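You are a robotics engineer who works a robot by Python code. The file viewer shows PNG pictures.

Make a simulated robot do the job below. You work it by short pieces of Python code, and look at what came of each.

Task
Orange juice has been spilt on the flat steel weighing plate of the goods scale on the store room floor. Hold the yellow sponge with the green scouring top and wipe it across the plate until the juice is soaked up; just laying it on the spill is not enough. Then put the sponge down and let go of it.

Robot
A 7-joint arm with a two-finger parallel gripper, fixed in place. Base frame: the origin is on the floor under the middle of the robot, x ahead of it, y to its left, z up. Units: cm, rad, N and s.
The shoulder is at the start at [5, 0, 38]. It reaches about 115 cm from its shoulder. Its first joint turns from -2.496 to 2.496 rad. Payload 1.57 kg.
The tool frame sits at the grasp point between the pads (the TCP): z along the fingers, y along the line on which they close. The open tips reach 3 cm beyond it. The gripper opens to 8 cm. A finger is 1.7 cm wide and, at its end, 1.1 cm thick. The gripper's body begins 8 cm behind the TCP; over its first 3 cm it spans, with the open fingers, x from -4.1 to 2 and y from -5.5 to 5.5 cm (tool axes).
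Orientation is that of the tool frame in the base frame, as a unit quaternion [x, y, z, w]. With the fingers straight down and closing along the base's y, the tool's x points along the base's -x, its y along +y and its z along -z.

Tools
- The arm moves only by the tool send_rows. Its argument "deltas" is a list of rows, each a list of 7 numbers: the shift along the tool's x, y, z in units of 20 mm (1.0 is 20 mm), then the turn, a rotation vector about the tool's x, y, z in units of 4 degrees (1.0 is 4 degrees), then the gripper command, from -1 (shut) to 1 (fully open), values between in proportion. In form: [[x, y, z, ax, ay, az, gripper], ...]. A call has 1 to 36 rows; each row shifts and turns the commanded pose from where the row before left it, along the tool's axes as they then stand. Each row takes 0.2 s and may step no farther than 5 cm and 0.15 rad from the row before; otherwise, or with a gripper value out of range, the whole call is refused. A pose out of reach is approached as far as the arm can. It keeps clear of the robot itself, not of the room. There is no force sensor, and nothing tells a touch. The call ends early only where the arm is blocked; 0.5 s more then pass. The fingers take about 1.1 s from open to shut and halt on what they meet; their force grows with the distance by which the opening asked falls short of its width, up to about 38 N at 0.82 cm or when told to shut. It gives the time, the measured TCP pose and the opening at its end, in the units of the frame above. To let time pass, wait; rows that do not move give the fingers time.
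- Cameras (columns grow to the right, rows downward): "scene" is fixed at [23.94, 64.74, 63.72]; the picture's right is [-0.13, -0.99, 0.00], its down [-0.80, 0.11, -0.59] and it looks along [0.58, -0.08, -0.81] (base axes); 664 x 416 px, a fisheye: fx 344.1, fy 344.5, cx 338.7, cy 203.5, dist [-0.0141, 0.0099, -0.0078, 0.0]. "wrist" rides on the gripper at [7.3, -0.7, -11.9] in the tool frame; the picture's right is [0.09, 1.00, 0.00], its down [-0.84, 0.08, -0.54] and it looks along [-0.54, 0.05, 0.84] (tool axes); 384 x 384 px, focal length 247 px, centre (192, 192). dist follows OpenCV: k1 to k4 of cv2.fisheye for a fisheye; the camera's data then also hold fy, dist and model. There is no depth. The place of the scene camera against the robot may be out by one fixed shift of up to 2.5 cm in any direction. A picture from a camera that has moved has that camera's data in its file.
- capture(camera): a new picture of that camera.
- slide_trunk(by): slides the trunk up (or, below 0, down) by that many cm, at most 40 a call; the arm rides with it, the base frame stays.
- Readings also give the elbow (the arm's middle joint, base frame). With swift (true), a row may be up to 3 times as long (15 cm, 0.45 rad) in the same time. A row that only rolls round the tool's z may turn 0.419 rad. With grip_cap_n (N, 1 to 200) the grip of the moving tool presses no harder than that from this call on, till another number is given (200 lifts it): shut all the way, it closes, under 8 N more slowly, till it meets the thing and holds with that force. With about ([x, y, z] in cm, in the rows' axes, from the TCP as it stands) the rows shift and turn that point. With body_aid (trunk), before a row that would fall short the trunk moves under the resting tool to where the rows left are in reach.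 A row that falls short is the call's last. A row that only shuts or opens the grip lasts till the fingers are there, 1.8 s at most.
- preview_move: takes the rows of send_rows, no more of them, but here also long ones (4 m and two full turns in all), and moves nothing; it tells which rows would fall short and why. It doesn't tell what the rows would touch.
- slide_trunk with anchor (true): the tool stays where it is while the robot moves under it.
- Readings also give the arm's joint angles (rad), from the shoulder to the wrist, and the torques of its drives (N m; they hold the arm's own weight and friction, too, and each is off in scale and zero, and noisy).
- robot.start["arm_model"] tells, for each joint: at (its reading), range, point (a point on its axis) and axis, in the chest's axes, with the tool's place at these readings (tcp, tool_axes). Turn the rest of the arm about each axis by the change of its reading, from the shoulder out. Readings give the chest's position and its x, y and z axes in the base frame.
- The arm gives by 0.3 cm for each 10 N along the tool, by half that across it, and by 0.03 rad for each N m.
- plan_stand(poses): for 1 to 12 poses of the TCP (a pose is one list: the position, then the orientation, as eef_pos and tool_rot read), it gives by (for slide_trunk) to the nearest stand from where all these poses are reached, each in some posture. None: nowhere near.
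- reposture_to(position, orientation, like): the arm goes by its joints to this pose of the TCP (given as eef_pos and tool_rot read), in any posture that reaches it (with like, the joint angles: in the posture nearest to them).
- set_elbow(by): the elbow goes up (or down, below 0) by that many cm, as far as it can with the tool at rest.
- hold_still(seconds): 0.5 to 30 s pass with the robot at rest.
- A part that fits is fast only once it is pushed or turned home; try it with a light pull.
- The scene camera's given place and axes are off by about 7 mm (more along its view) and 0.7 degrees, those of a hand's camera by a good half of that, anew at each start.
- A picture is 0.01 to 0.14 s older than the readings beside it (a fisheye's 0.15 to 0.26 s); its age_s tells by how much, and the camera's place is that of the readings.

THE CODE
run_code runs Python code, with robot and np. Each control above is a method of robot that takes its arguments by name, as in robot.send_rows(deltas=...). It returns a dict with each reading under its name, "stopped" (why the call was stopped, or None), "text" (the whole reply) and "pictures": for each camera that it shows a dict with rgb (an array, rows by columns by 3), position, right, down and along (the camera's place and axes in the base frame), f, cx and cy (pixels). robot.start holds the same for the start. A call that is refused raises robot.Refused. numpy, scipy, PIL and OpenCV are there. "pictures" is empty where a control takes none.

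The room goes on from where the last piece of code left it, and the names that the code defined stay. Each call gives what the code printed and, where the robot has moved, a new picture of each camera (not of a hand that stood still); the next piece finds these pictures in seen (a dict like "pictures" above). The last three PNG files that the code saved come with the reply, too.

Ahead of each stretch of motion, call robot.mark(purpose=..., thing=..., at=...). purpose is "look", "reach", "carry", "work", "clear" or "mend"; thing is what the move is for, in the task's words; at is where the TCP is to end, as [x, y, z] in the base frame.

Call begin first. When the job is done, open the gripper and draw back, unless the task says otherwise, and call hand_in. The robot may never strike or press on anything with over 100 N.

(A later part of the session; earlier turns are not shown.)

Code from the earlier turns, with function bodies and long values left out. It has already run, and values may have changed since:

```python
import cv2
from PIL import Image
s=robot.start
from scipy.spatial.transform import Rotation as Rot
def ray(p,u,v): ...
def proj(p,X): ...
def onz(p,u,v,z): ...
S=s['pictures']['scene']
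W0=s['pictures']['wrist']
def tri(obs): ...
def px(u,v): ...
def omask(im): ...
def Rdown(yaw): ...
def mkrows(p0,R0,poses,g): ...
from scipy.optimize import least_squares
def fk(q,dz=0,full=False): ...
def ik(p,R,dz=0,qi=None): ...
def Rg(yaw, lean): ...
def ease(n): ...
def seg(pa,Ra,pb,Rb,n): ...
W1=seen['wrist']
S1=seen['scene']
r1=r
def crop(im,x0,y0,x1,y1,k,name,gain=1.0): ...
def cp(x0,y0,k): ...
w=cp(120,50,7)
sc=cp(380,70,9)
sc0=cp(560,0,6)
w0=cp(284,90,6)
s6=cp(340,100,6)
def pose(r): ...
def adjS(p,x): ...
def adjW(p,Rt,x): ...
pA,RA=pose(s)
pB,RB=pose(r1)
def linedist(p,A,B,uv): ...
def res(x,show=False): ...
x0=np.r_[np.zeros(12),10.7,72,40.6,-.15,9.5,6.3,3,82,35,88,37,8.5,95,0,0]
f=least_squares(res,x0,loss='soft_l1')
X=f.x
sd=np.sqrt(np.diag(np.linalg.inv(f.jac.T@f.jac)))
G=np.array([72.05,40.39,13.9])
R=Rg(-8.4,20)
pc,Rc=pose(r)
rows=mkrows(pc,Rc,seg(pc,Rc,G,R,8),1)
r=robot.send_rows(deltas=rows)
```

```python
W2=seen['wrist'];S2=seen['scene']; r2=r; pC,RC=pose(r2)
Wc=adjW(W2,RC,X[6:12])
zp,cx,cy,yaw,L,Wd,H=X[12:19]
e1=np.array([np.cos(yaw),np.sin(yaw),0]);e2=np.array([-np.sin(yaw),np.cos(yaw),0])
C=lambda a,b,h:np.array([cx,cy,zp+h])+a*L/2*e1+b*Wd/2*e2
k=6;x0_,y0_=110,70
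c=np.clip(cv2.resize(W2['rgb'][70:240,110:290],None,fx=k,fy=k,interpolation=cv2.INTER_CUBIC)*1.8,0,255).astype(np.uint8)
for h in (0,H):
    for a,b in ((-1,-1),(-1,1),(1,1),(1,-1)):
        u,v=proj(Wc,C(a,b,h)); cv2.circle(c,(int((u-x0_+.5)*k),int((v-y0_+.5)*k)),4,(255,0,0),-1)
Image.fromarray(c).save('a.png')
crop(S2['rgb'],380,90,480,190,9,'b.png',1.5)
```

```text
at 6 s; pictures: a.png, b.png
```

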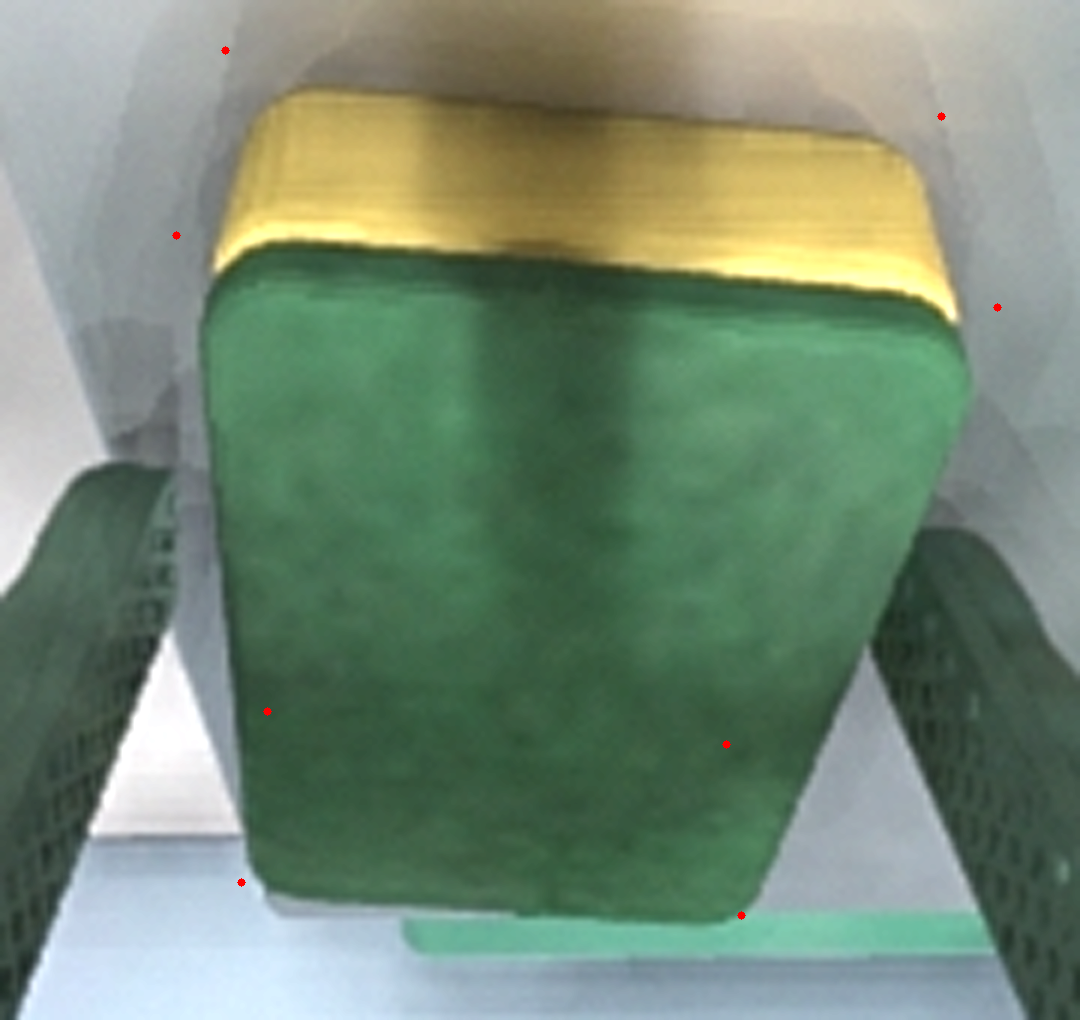

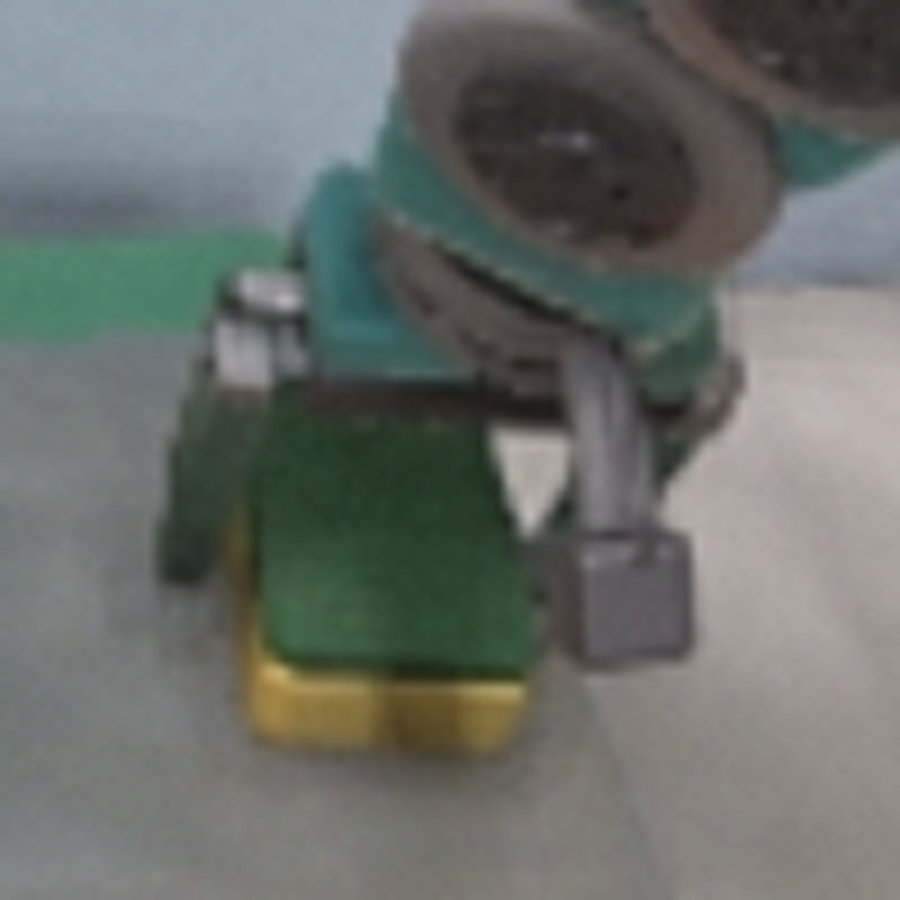

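```python
w2=cp(110,70,6); sc2=cp(380,90,9)
def res2(x,show=False):
    a=res(x,show)
    Sx=adjS(S,x[0:6]); Wb=adjW(W2,RC,x[6:12]); zp,cx,cy,yaw,L,Wd,H=x[12:19]; FR=np.r_[x[19:21],zp]; BC=x[21:24]
    e1=np.array([np.cos(yaw),np.sin(yaw),0]);e2=np.array([-np.sin(yaw),np.cos(yaw),0])
    C=lambda a,b,h:np.array([cx,cy,zp+h])+a*L/2*e1+b*Wd/2*e2
    l=[]
    for uv in (w2(204,400),w2(244,820)): l.append(linedist(Wb,C(-1,-1,H),C(1,-1,H),uv))
    for uv in (w2(945,480),w2(772,870)): l.append(linedist(Wb,C(-1,1,H),C(1,1,H),uv))
    for uv in (w2(330,898),w2(690,924)): l.append(linedist(Wb,C(1,-1,H),C(1,1,H),uv))
    for uv in (w2(330,278),w2(850,324)): l.append(linedist(Wb,C(-1,-1,H),C(-1,1,H),uv))
    for uv in (w2(350,90),w2(820,133)): l.append(linedist(Wb,C(-1,-1,0),C(-1,1,0),uv))
    b=np.r_[np.array(l)/0.8,(proj(Wb,FR)-w2(274,916))/.7,(proj(Wb,BC)-w2(412,953)),proj(Sx,pC+RC.apply([.85,5,3]))-sc2(162,582)]
    E=FR-30*np.array([np.cos(x[26]),np.sin(x[26]),0])
    b=np.r_[b,[linedist(Wb,FR,E,uv)/.7 for uv in (w2(2,180),w2(104,450))]]
    if show: print(b.round(1))
    return np.r_[a,b]
f=least_squares(res2,X,loss='soft_l1'); X2=f.x; res2(X2,True)
np.set_printoptions(suppress=True,linewidth=150)
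print(X2.round(3)); print(np.sqrt(np.diag(np.linalg.inv(f.jac.T@f.jac))).round(2))
print('tip corner',pC+RC.apply([.85,4,3]), 'sponge in tool',RC.inv().apply(np.array([X2[13],X2[14],X2[12]+1.9])-pC))
```

```text
prior [-0.1 -1.  -0.9  0.1 -0.4  2.2  0.1 -1.2 -0.4 -1.  -2.4  0.1]
ftW [ 0.1 -0.5  0.1  0.5  0.5 -0.1 -0.5  0.8]
ftS [ 0.3 -0.2  0.1  0.5  0.7  0.5 -0.   0.2]
FR [-0.4  0.4 -0.2 -1.6  0.4  0. ]
BC [-0.2  0.1  0.2 -0.1]
spW [ 0.5  0.6  1.   0.1 -0.1 -0.1 -1.8 -1.6 -0.3 -0.3]
spS [ 0.2  0.6 -0.  -0.4 -0.2  0.4  0.4  0.3 -1.7 -1.6]
wall [-0.1 -0.3 -0.6 -0.5  0.1 -0.1  0.4  0.6]
edge [-1.5  0.   1.1 -0.6 -0.4]
[-0.7 -0.6 -0.3 -0.4 -0.3  0.5  0.2  0.6  1.1  1.1 -0.7  1.3 -0.3  0.1
  0.3  1.2 -0.2  0.7]
[-0.155 -1.175 -1.021  0.001 -0.004  0.02   0.038 -0.371 -0.123 -0.005 -0.012  0.001 10.3   72.776 40.36  -0.143  9.376  6.362  2.725 82.435 35.527
 91.923 36.611  5.795 95.489 -0.002  0.   ]
[0.44 0.44 0.43 0.01 0.01 0.01 0.09 0.07 0.13 0.   0.   0.   0.15 0.14 0.05 0.01 0.12 0.07 0.1  0.19 0.09 0.93 0.21 0.6  0.34 0.01 0.01]
tip corner [72.7136427  44.40442562 10.7447164 ] sponge in tool [-0.26941593  0.013857    1.84315613]
at 6 s; pictures: none, as the robot has not moved
```

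```python
r=robot.send_rows(deltas=[[0,0,0,0,0,0,-1]],grip_cap_n=25); print(r['text']); r3=r
Sx=adjS(S,X2[:6])
m=omask(S['rgb']); vv,uu=np.nonzero(m)
SP=np.array([onz(Sx,u,v,10.2) for u,v in zip(uu,vv)]); print(len(SP),SP.min(0),SP.max(0),SP.mean(0))
for n,(u,v) in dict(FL=(261,136.5),FR=(429,126),NR=(491.5,298),NL=(258.5,330)).items(): print(n,onz(Sx,u,v,10.2).round(1))
```

```text
time: 9.0
eef_pos: [72.01, 40.34, 13.87]
tool_rot: [0.072, 0.982, -0.012, 0.173]
grip_width: 2.55
joint angles: [-0.321, 0.527, -0.216, 0.108, -0.344, 0.309, 1.08]
joint torques: [-0.99, -16.23, 0.07, 2.66, -0.16, 0.02, -0.05]
elbow: [48.09, 28.43, 51.41]
joints allow a turn about the tool's z of: [2.269, -4.014]
trunk travel left (down, up): [-10.0, 11.0]
chest position: [0.21, 0.06, 46.48]
chest axes: [[1.0, 0.0, -0.0025], [0.0, 1.0, -0.0029], [0.0025, 0.0029, 1.0]]
1071 [52.86178279 46.69962029 10.2       ] [61.51910953 53.48450317 10.2       ] [56.89701402 50.24329876 10.2       ]
FL [83.  74.8 10.2]
FR [82.4 35.3 10.2]
NR [39.2 35.6 10.2]
NL [39.  74.6 10.2]
at 9 s; pictures: scene, wrist
```

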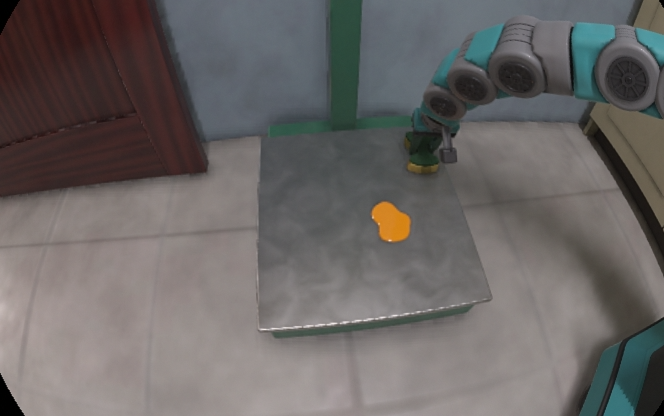

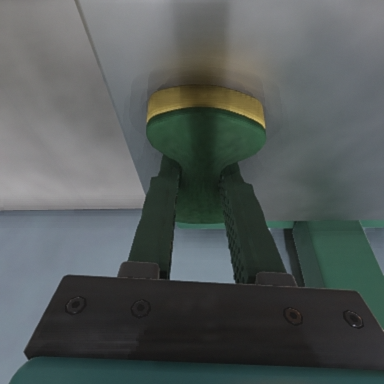

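```python
W3=seen['wrist'];S3=seen['scene']
crop(W3['rgb'],110,70,290,240,6,'a.png',1.9)
crop(S3['rgb'],380,90,480,190,9,'b.png',1.5)
```

```text
at 9 s; pictures: a.png, b.png
```

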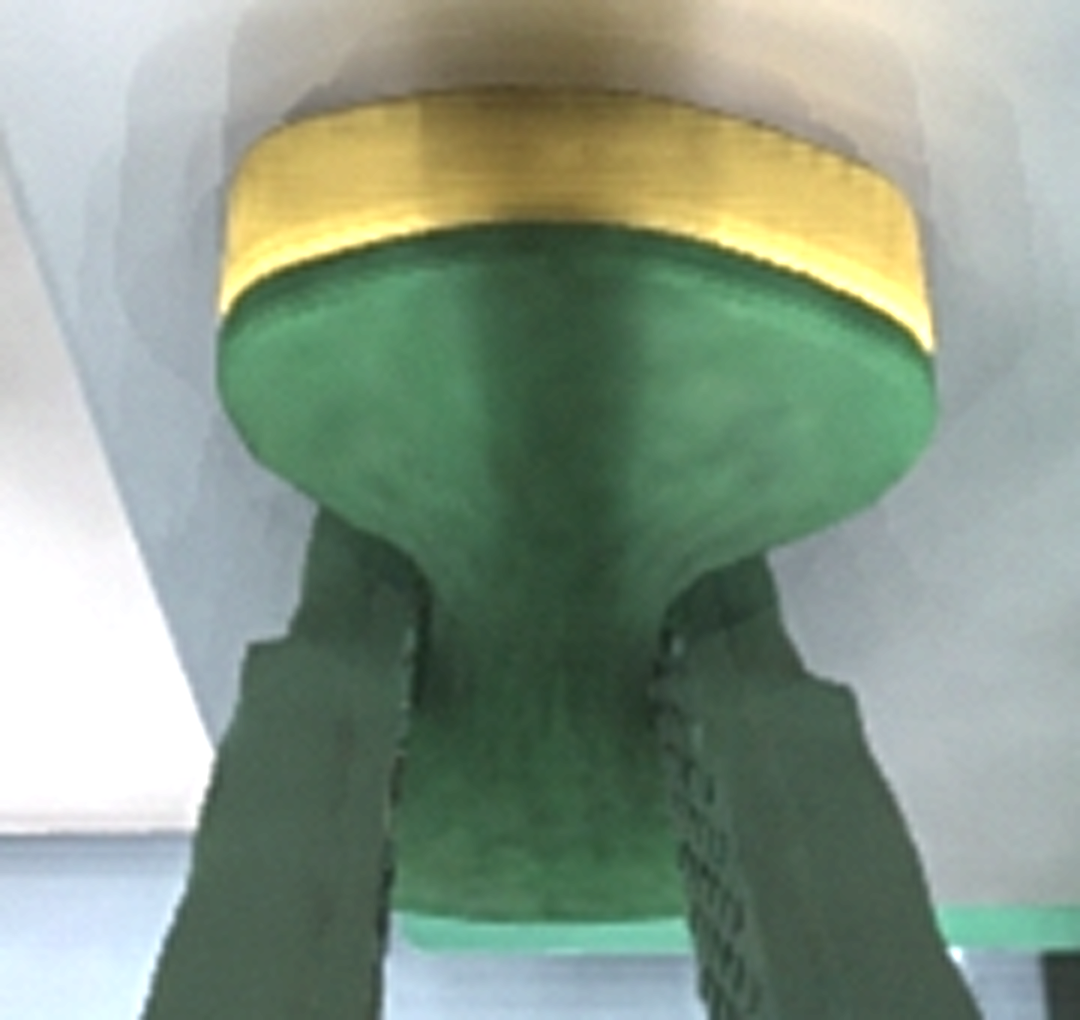

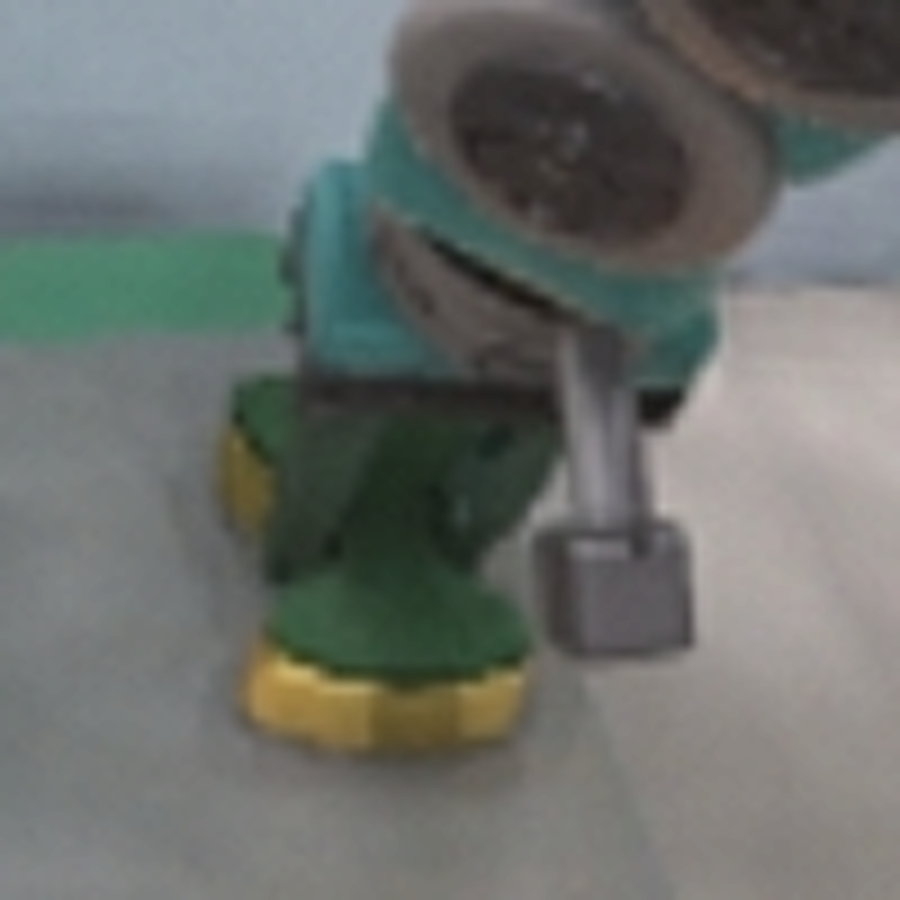

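```python
from scipy.interpolate import CubicSpline
def curve(pts,n,easing=True):
    pts=np.array(pts,float); d=np.r_[0,np.cumsum(np.linalg.norm(np.diff(pts,axis=0),axis=1))]
    cs=CubicSpline(d,pts,bc_type='natural'); tt=np.linspace(0,d[-1],600); PP=cs(tt)
    sl=np.r_[0,np.cumsum(np.linalg.norm(np.diff(PP,axis=0),axis=1))]
    e=ease(n) if easing else np.arange(1,n+1)/n
    return cs(np.interp(e*sl[-1],sl,tt))
pc,Rc=pose(r)
A=np.array([55.6,41.8,15.0])
pts=curve([pc,pc+[-1.0,0.05,1.8],[64,41,17],[57.5,41.6,16.1],A],10)
rows=mkrows(pc,Rc,[(p,Rc) for p in pts],0.0)
print(pts.round(1),robot.preview_move(deltas=rows)['text'])
robot.mark(purpose='carry',thing='yellow sponge, to the spilt juice on the plate',at=[float(x) for x in A])
r=robot.send_rows(deltas=rows); print(r['text']); r4=r
```

```text
[[71.8 40.3 14.3]
 [71.1 40.4 15.5]
 [69.5 40.5 16.7]
 [67.  40.7 17.1]
 [64.3 41.  17. ]
 [61.6 41.2 16.9]
 [59.2 41.4 16.6]
 [57.2 41.6 16. ]
 [56.  41.8 15.3]
 [55.6 41.8 15. ]] every row is in reach
time: 12.0
eef_pos: [55.66, 41.8, 15.0]
tool_rot: [0.073, 0.982, -0.013, 0.171]
grip_width: 4.09
joint angles: [-0.424, 0.4, -0.347, 0.307, -0.183, 0.175, 1.403]
joint torques: [-0.41, -17.72, 3.13, -2.7, -0.14, -0.25, -0.08]
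elbow: [36.62, 33.89, 58.99]
joints allow a turn about the tool's z of: [1.571, -4.538]
trunk travel left (down, up): [-10.0, 11.0]
chest position: [0.18, 0.08, 46.47]
chest axes: [[1.0, 0.0, -0.0019], [0.0, 1.0, -0.0033], [0.0019, 0.0033, 1.0]]
at 12 s; pictures: scene, wrist
```

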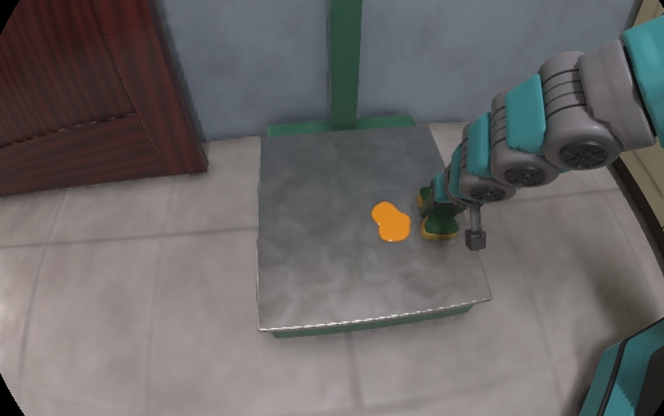

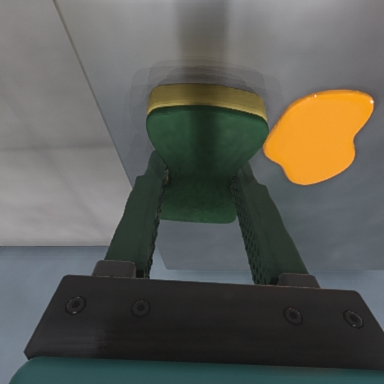

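```python
W4=seen['wrist'];S4=seen['scene'];pD,RD=pose(r4)
Wd_=adjW(W4,RD,X2[6:12])
m=omask(W4['rgb']); m[:,:262]=False; vv,uu=np.nonzero(m)
for z in (10.0,10.3):
    P=np.array([onz(Wd_,u,v,z) for u,v in zip(uu[::3],vv[::3])]); print(z,P.min(0),P.max(0))
import PIL.ImageDraw as D
img=Image.new('RGB',(800,800),'white');d=D.Draw(img)
T=lambda p:(400-(p[1]-50)*30,400-(p[0]-57)*30)
for p in P: x,y=T(p); d.ellipse([x-2,y-2,x+2,y+2],fill='orange')
for p in SP: x,y=T(p); d.ellipse([x-1,y-1,x+1,y+1],fill='blue')
img.save('a.png')
crop(W4['rgb'],110,70,290,240,6,'b.png',1.9)
print(robot.preview_move(deltas=mkrows(pD,RD,[([56.3,44,13.5],RD),([56.3,59,13.5],RD),([58.5,59,13.5],RD),([58.5,42,13.5],RD),([54,42,13.5],RD),([54,59,13.5],RD)],0))['text'])
```

```text
10.0 [52.93405258 46.36039671 10.        ] [61.67098532 53.29245776 10.        ]
10.3 [52.74791535 46.27022149 10.3       ] [61.2934261  53.05040442 10.3       ]
every row is in reach
at 12 s; pictures: scene, wrist, a.png, b.png
```

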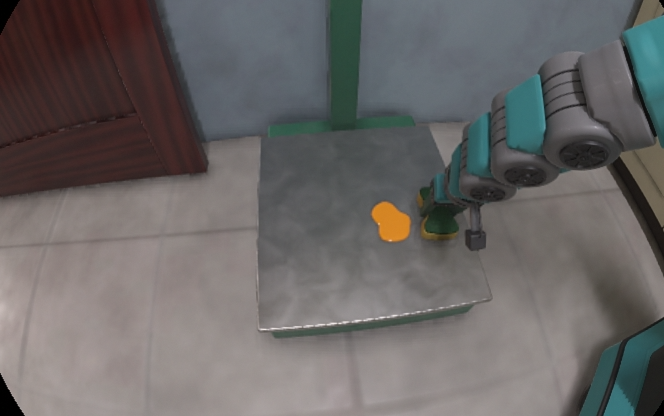

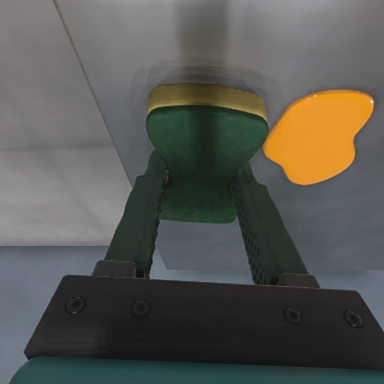

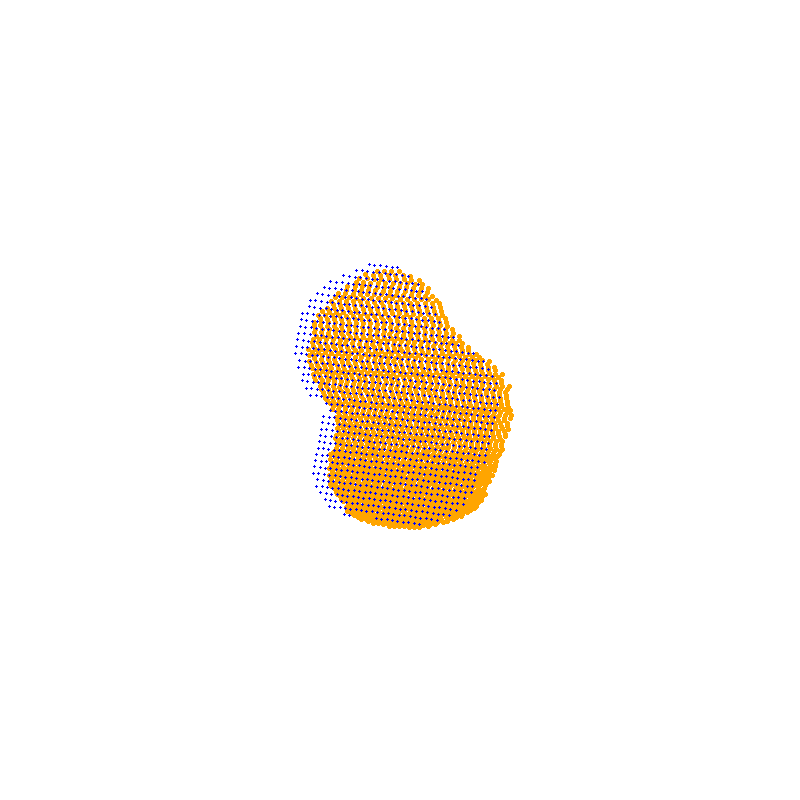

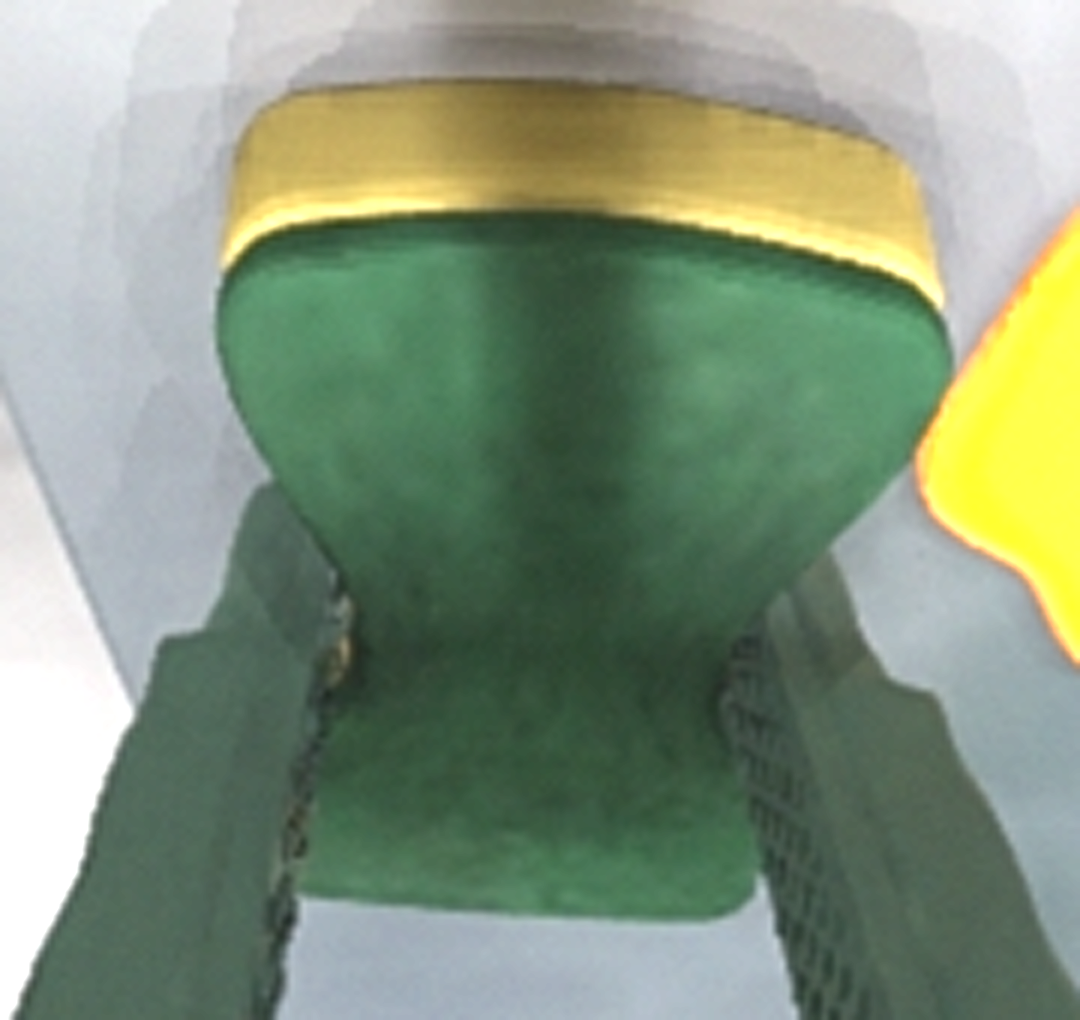

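```python
pc,Rc=pose(r)
ZW=13.65
pts=[[55.75,41.85,14.6],[55.9,42.0,14.0],[56.0,42.4,ZW]]
ys=[43.2,44.3,45.5,46.7,47.9,49.1,50.3,51.5,52.7,53.9,55.1,56.3,57.3,58.0,58.3]
pts+=[[56.1+0.6*(y-43)/15.3,y,ZW] for y in ys]
rows=mkrows(pc,Rc,[(p,Rc) for p in pts],0.0)
robot.mark(purpose='work',thing='wipe the juice off the weighing plate with the sponge',at=[float(x) for x in pts[-1]])
r=robot.send_rows(deltas=rows); print(r['text']); r5=r
```

```text
time: 16.0
eef_pos: [56.69, 58.23, 13.89]
tool_rot: [0.075, 0.982, -0.01, 0.17]
grip_width: 4.17
joint angles: [-0.623, 0.579, -0.229, 0.035, -0.429, 0.394, 1.368]
joint torques: [-0.37, -18.01, -0.6, -2.46, -0.39, -0.57, 0.01]
elbow: [36.8, 40.23, 48.4]
joints allow a turn about the tool's z of: [1.92, -4.363]
trunk travel left (down, up): [-10.0, 11.0]
chest position: [0.01, 0.16, 47.88]
chest axes: [[1.0, -0.0002, -0.0018], [0.0002, 1.0, -0.0039], [0.0018, 0.0039, 1.0]]
at 16 s; pictures: scene, wrist
```

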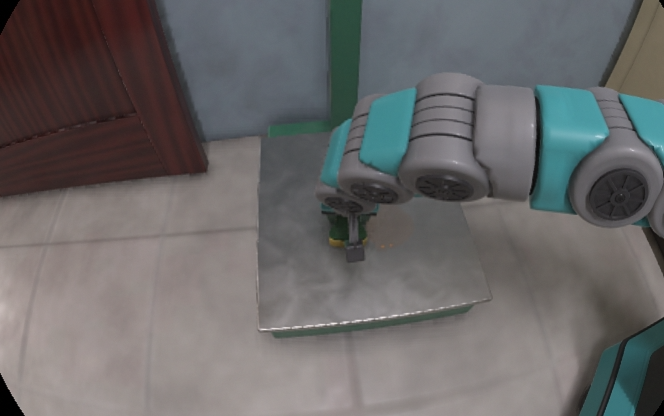

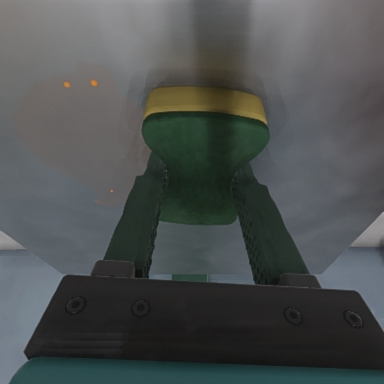

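```python
W5=seen['wrist'];S5=seen['scene'];pE,RE=pose(r5)
We=adjW(W5,RE,X2[6:12])
crop(W5['rgb'],0,30,200,240,5,'a.png',1.7)
crop(S5['rgb'],320,180,440,270,9,'b.png',1.4)
for uv in [(67,84),(94,83),(112,190),(97,202),(15,120),(70,65),(110,208)]: print(uv,onz(We,*uv,10.15).round(1))
def topview(p,x0=44,x1=70,y0=36,y1=66,k=30,z=10.15):
    xs=np.linspace(x1,x0,int((x1-x0)*k));ys=np.linspace(y1,y0,int((y1-y0)*k))
    XX,YY=np.meshgrid(xs,ys,indexing='ij');d=np.stack([XX,YY,np.full_like(XX,z)],-1)-p['position']
    c=np.stack([d@p['right'],d@p['down'],d@p['along']],-1)
    if p.get('model')=='fisheye':
        rr=np.hypot(c[...,0],c[...,1]);t=np.arctan2(rr,c[...,2]);kk=p['dist'];td=t*(1+kk[0]*t**2+kk[1]*t**4+kk[2]*t**6)
        u=p['cx']+p['f']*td*c[...,0]/rr;v=p['cy']+p['fy']*td*c[...,1]/rr
    else: u=p['cx']+p['f']*c[...,0]/c[...,2];v=p['cy']+p['f']*c[...,1]/c[...,2]
    return cv2.remap(p['rgb'],u.astype('f4'),v.astype('f4'),cv2.INTER_CUBIC)
def redview(t):
    t=cv2.GaussianBlur(t.astype('f4'),(0,0),2); return np.clip(100+(t[...,0]-t[...,2])*8,0,255).astype('u1')
Image.fromarray(np.hstack([redview(topview(We)),redview(topview(adjS(S5,X2[:6])))])).save('c.png')
```

```text
(67, 84) [52.3 51.3 10.2]
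(94, 83) [52.3 52.8 10.2]
(112, 190) [61.7 50.7 10.2]
(97, 202) [63.4 48.7 10.2]
(15, 120) [54.4 46.9 10.2]
(70, 65) [51.3 51.9 10.2]
(110, 208) [64.4 49.6 10.2]
at 16 s; pictures: a.png, b.png, c.png
```

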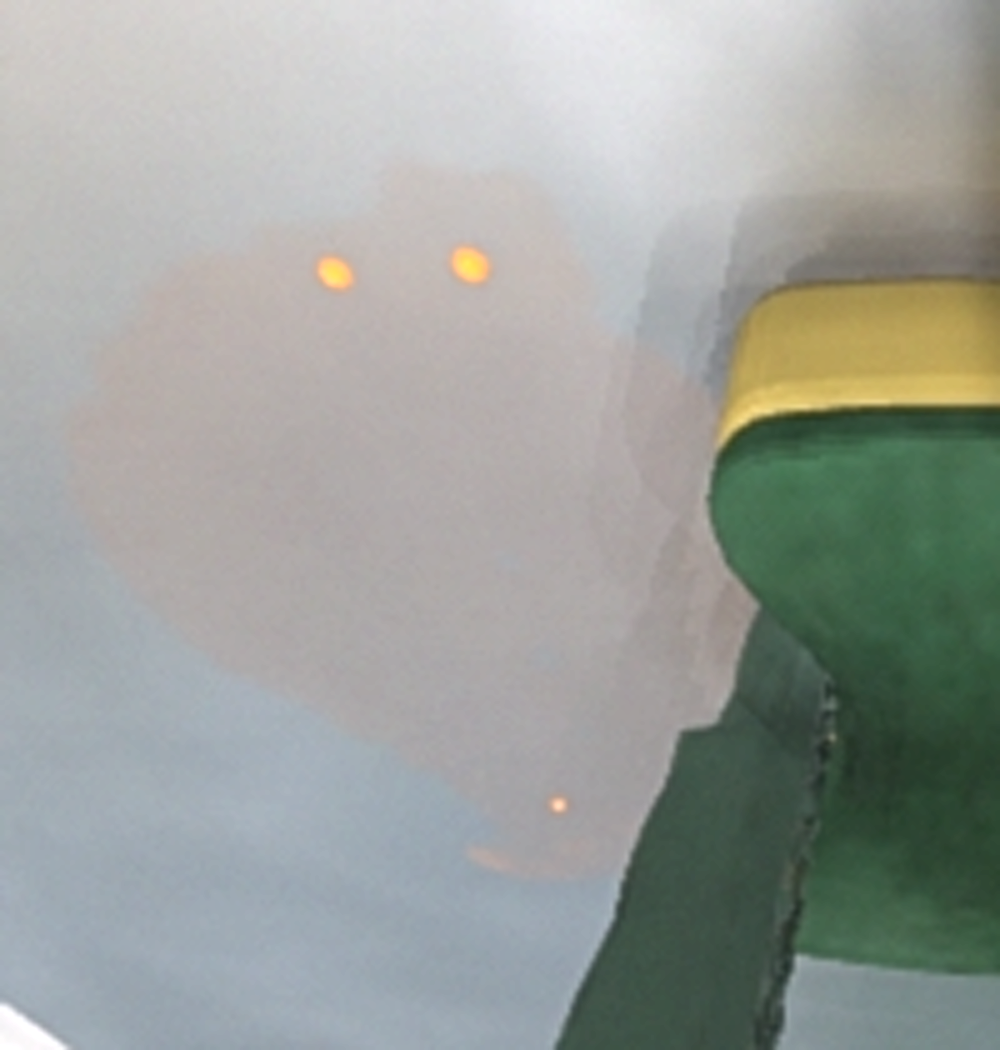

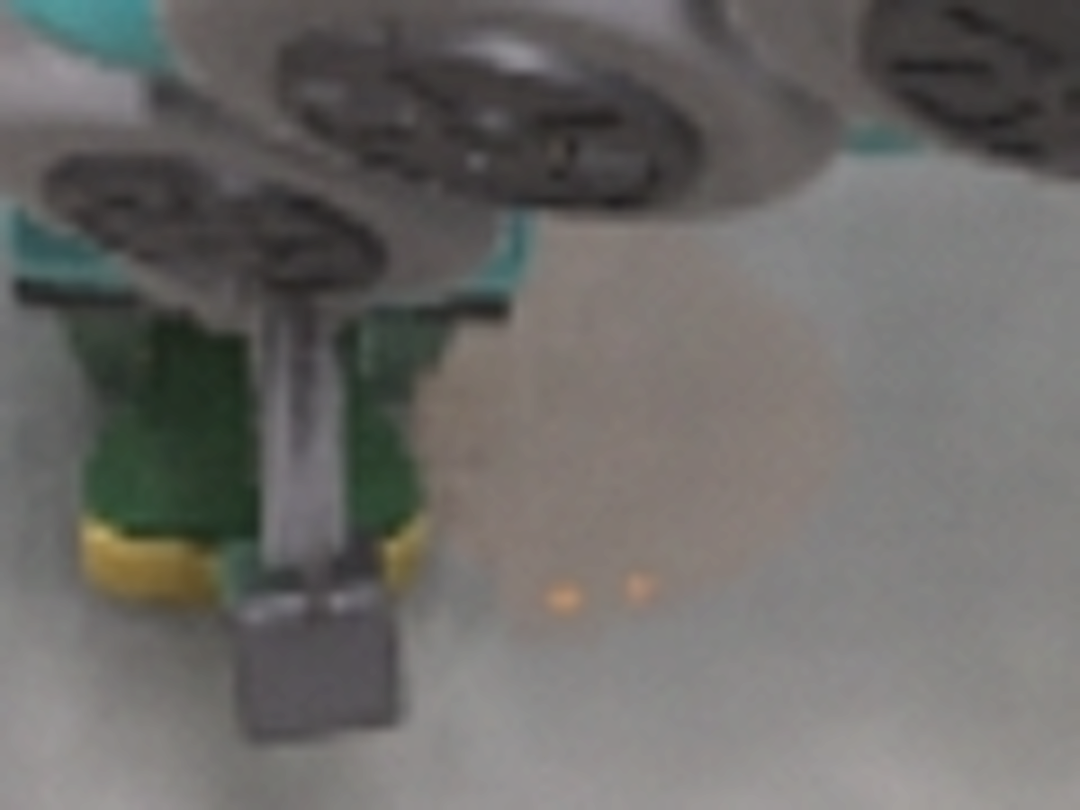

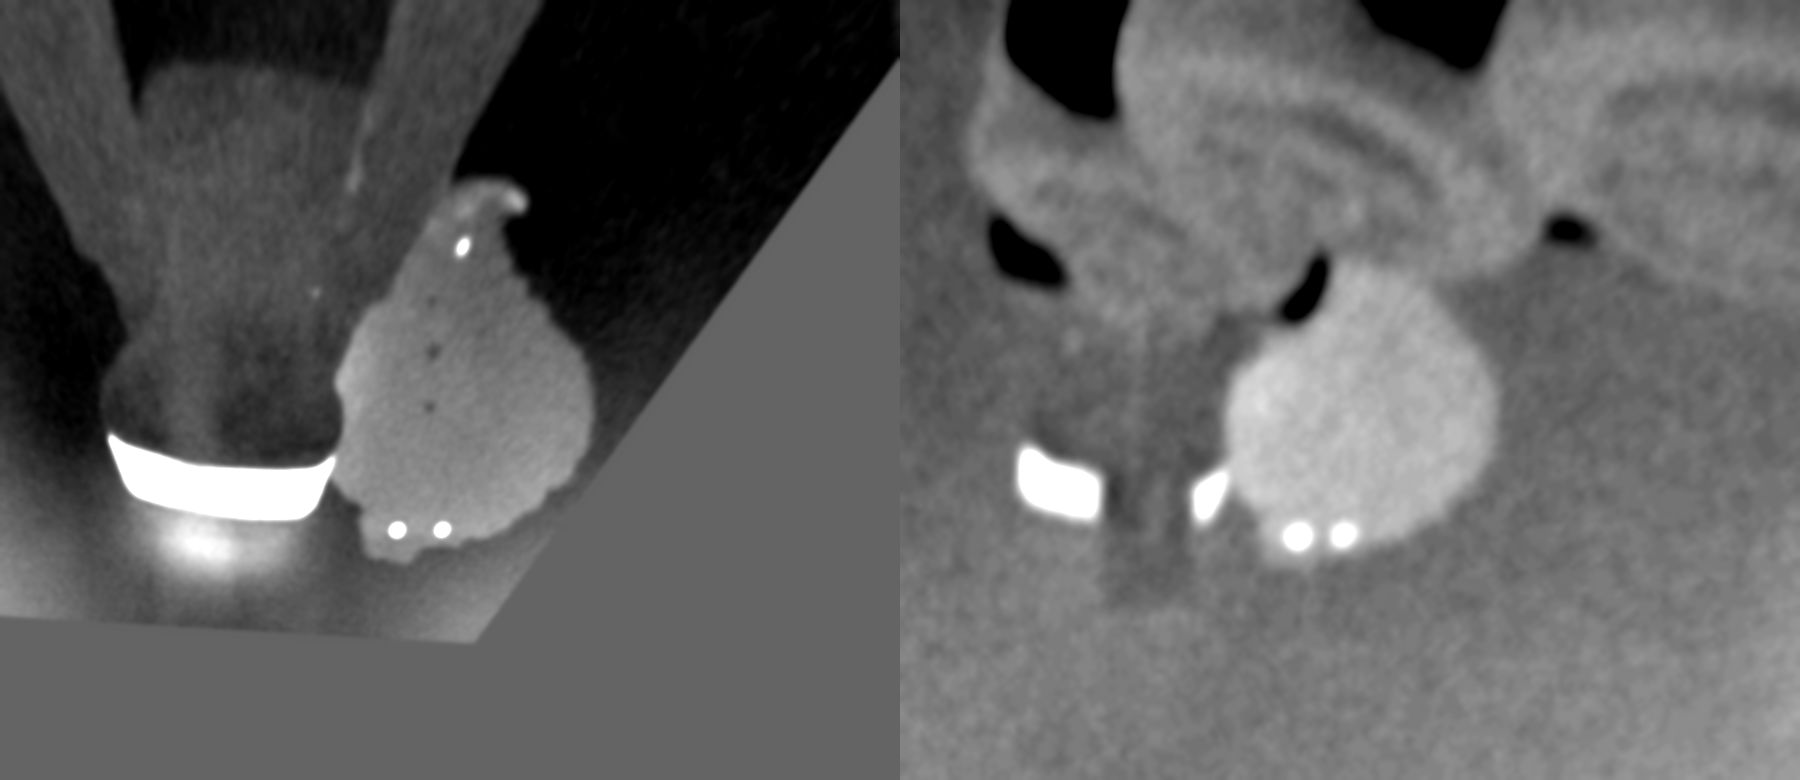

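```python
pc,Rc=pose(r)
z=pc[2]-0.1
pts=curve([pc,[58.6,57.3,z],[59.8,55,z],[60.2,51,z],[60.2,46,z],[60.0,42,z]],17,easing=False)
pts=list(pts[:-1])+[(pts[-2]*0.3+pts[-1]*0.7),pts[-1]]
rows=mkrows(pc,Rc,[(p,Rc) for p in pts],0.0)
pv=robot.preview_move(deltas=rows)['text'];print(pv)
if pv.startswith('every'):
    robot.mark(purpose='work',thing='wipe the juice off the weighing plate with the sponge',at=[float(x) for x in pts[-1]])
    r=robot.send_rows(deltas=rows); print(r['text']); r6=r
```

```text
every row is in reach
time: 21.0
eef_pos: [60.03, 42.02, 13.72]
tool_rot: [0.072, 0.982, -0.011, 0.173]
grip_width: 4.17
joint angles: [-0.579, 0.447, -0.152, 0.278, -0.449, 0.18, 1.401]
joint torques: [0.84, -13.95, 2.35, 3.07, -0.09, 1.62, -0.11]
elbow: [40.91, 33.94, 57.14]
joints allow a turn about the tool's z of: [1.571, -4.363]
trunk travel left (down, up): [-10.6, 10.4]
chest position: [0.05, 0.16, 48.35]
chest axes: [[1.0, 0.0, -0.0019], [0.0, 1.0, -0.0032], [0.0019, 0.0032, 1.0]]
at 21 s; pictures: scene, wrist
```

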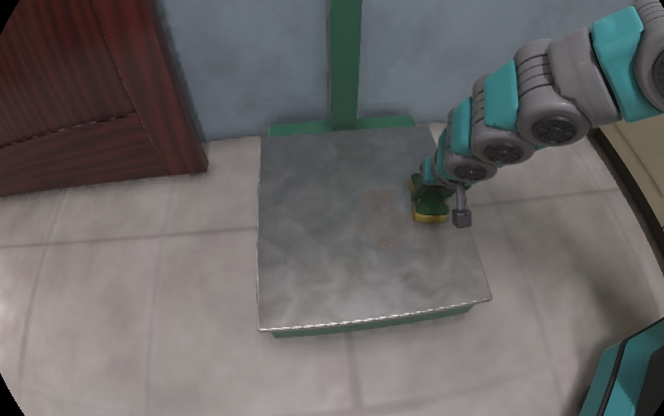

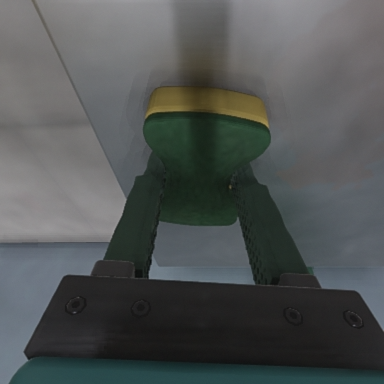

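```python
def look(r):
    p_,R_=pose(r); Wn=adjW(seen['wrist'],R_,X2[6:12]); Sn=adjS(seen['scene'],X2[:6])
    a=redview(topview(Wn)); b=redview(topview(Sn))
    Image.fromarray(np.hstack([a,b])).save('c.png')
    crop(seen['scene']['rgb'],330,170,450,270,9,'b.png',1.4)
    crop(seen['wrist']['rgb'],0,0,384,280,3,'a.png',1.7)
look(r)
```

```text
at 21 s; pictures: c.png, b.png, a.png
```

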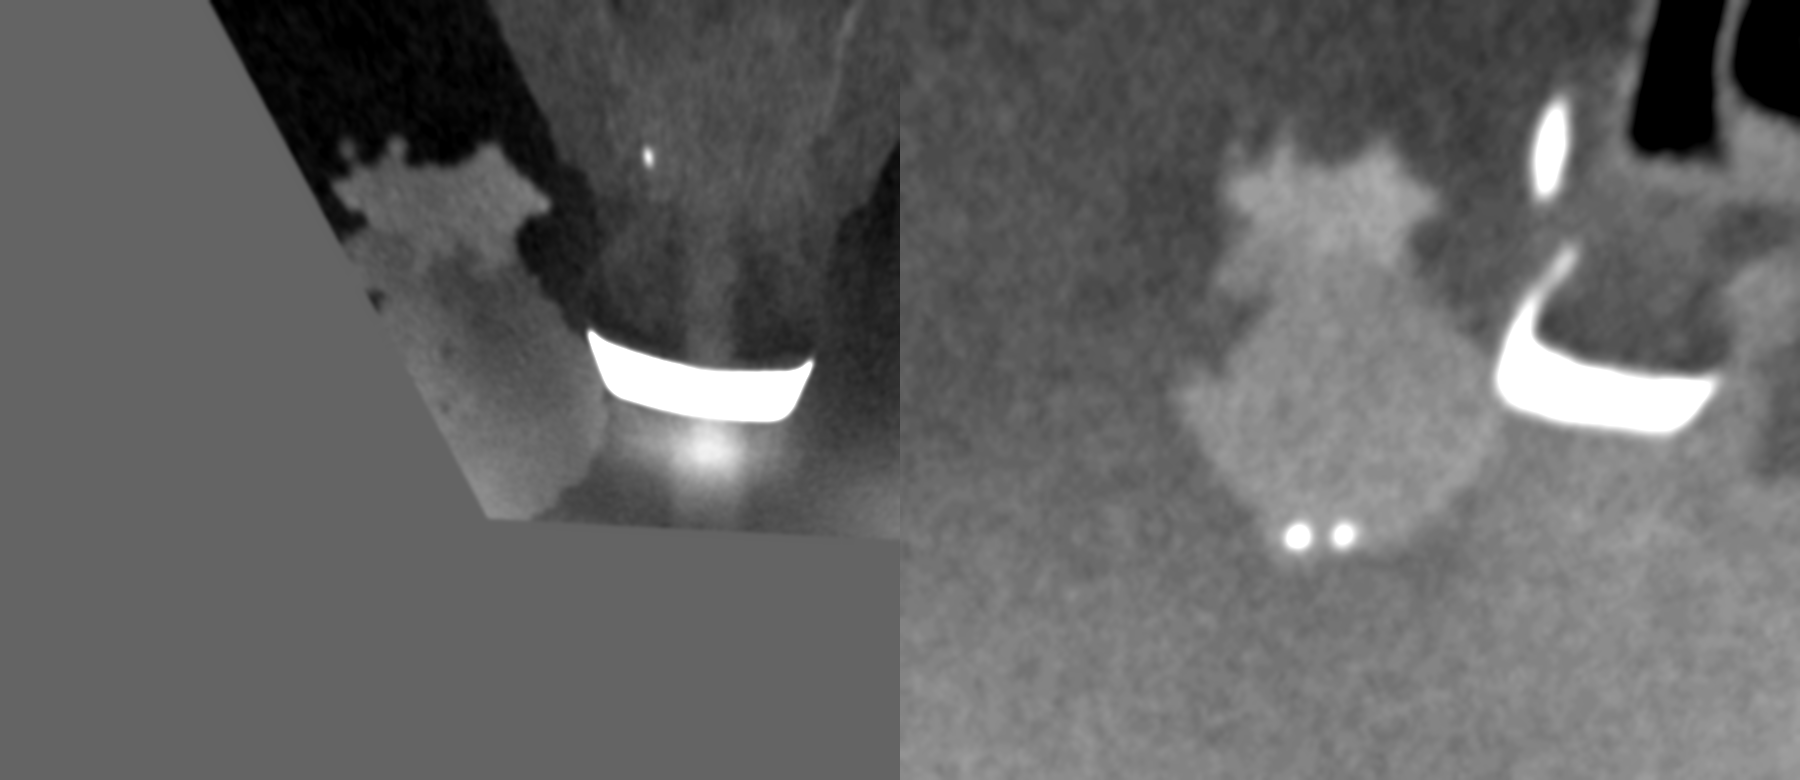

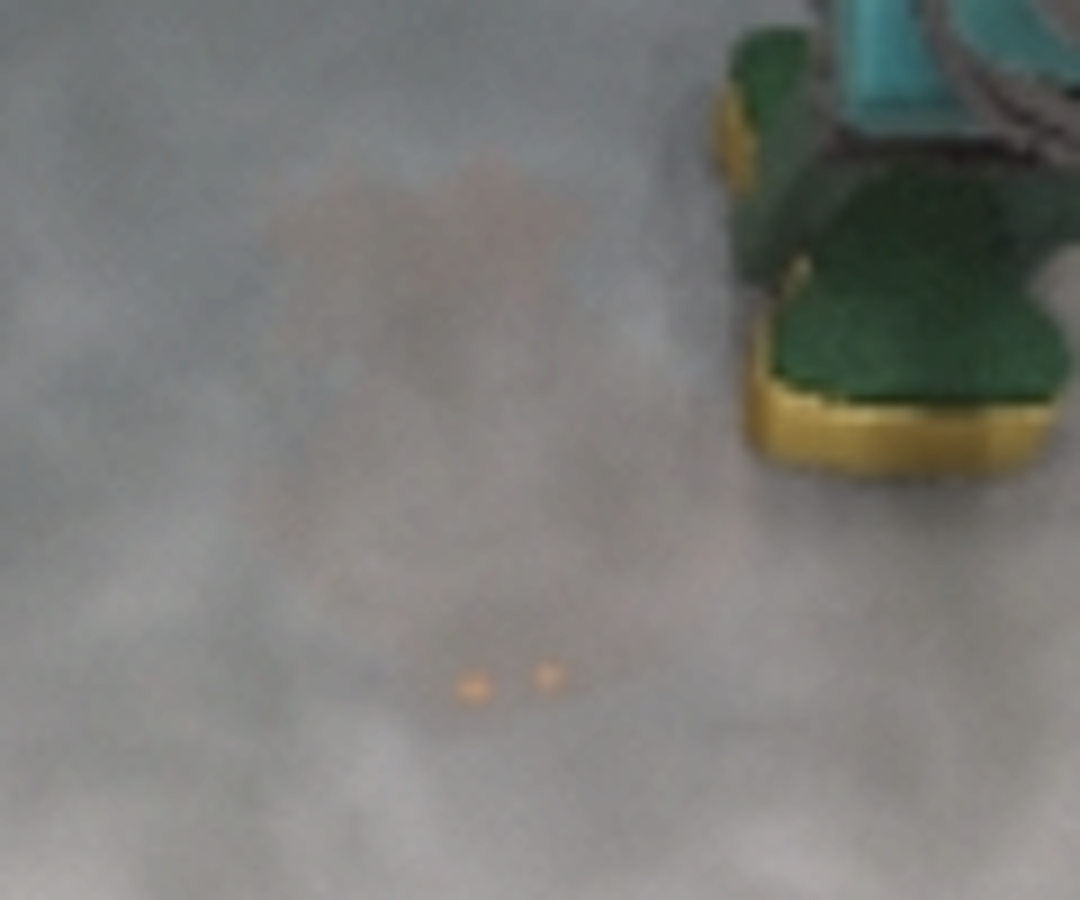

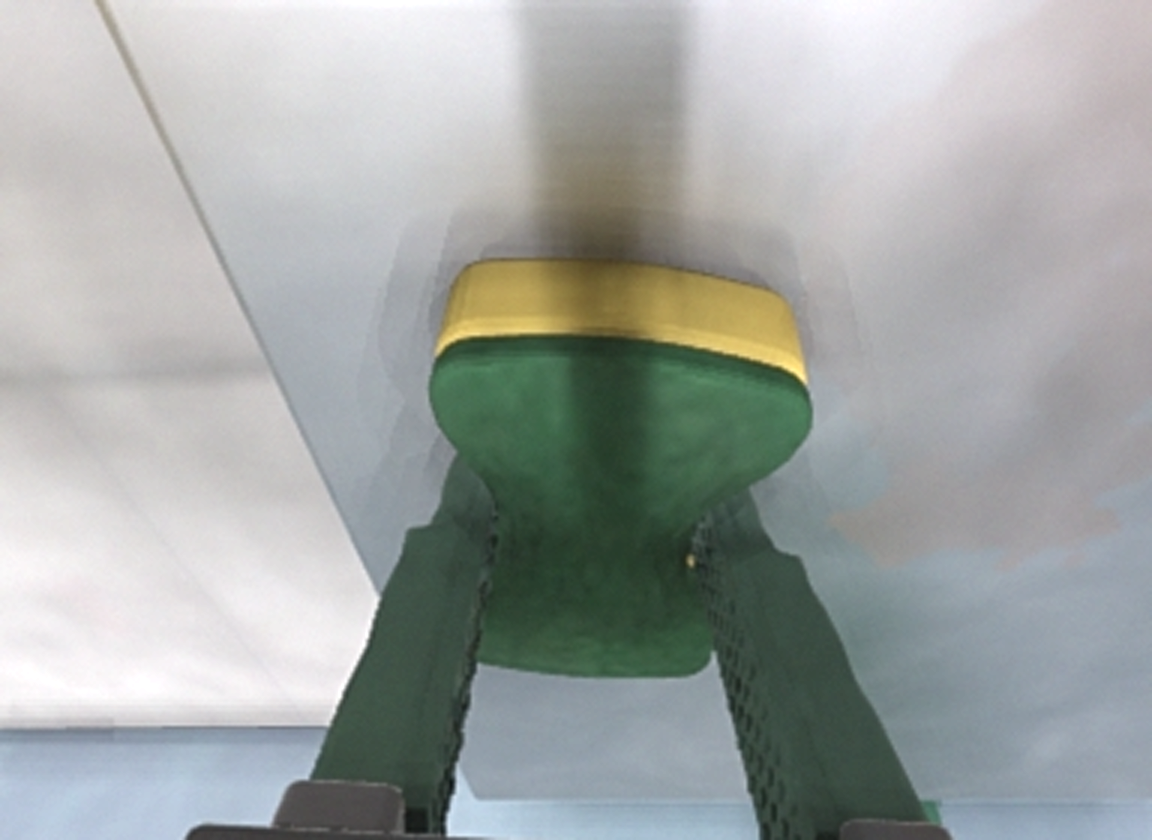

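```python
pc,Rc=pose(r)
z=pc[2]
way=[pc,[56,43.5,z],[53.2,47,z],[52.3,52,z],[53.0,56,z],[55.5,57.3,z],[58.2,55.5,z],[59.6,51,z],[60.6,46,z],[61.5,42,z]]
pts=curve(way,28,easing=False)
pts=[pc*0.6+pts[0]*0.4]+list(pts[:-1])+[(pts[-2]*0.35+pts[-1]*0.65),pts[-1]]
rows=mkrows(pc,Rc,[(p,Rc) for p in pts],0.0)
pv=robot.preview_move(deltas=rows)['text'];print(pv)
if pv.startswith('every'):
    robot.mark(purpose='work',thing='wipe the last drops of juice off the weighing plate with the sponge',at=[float(x) for x in pts[-1]])
    r=robot.send_rows(deltas=rows); print(r['text']); r7=r
```

```text
every row is in reach
time: 27.3
eef_pos: [61.51, 42.2, 13.82]
tool_rot: [0.072, 0.982, -0.009, 0.172]
grip_width: 4.17
joint angles: [-0.548, 0.456, -0.161, 0.258, -0.424, 0.192, 1.358]
joint torques: [0.14, -15.58, 1.98, 2.11, -0.08, 1.26, -0.18]
elbow: [41.75, 32.98, 56.73]
joints allow a turn about the tool's z of: [2.269, -4.363]
trunk travel left (down, up): [-11.0, 10.0]
chest position: [0.06, 0.15, 48.35]
chest axes: [[1.0, 0.0, -0.002], [0.0, 1.0, -0.0032], [0.002, 0.0032, 1.0]]
at 27 s; pictures: scene, wrist
```

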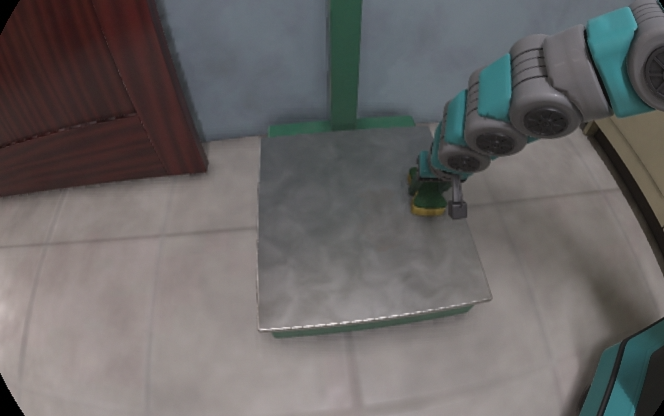

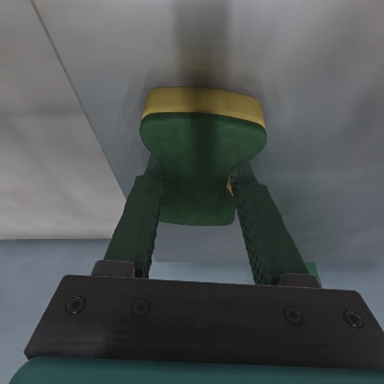

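```python
look(r)
```

```text
at 27 s; pictures: c.png, b.png, a.png
```

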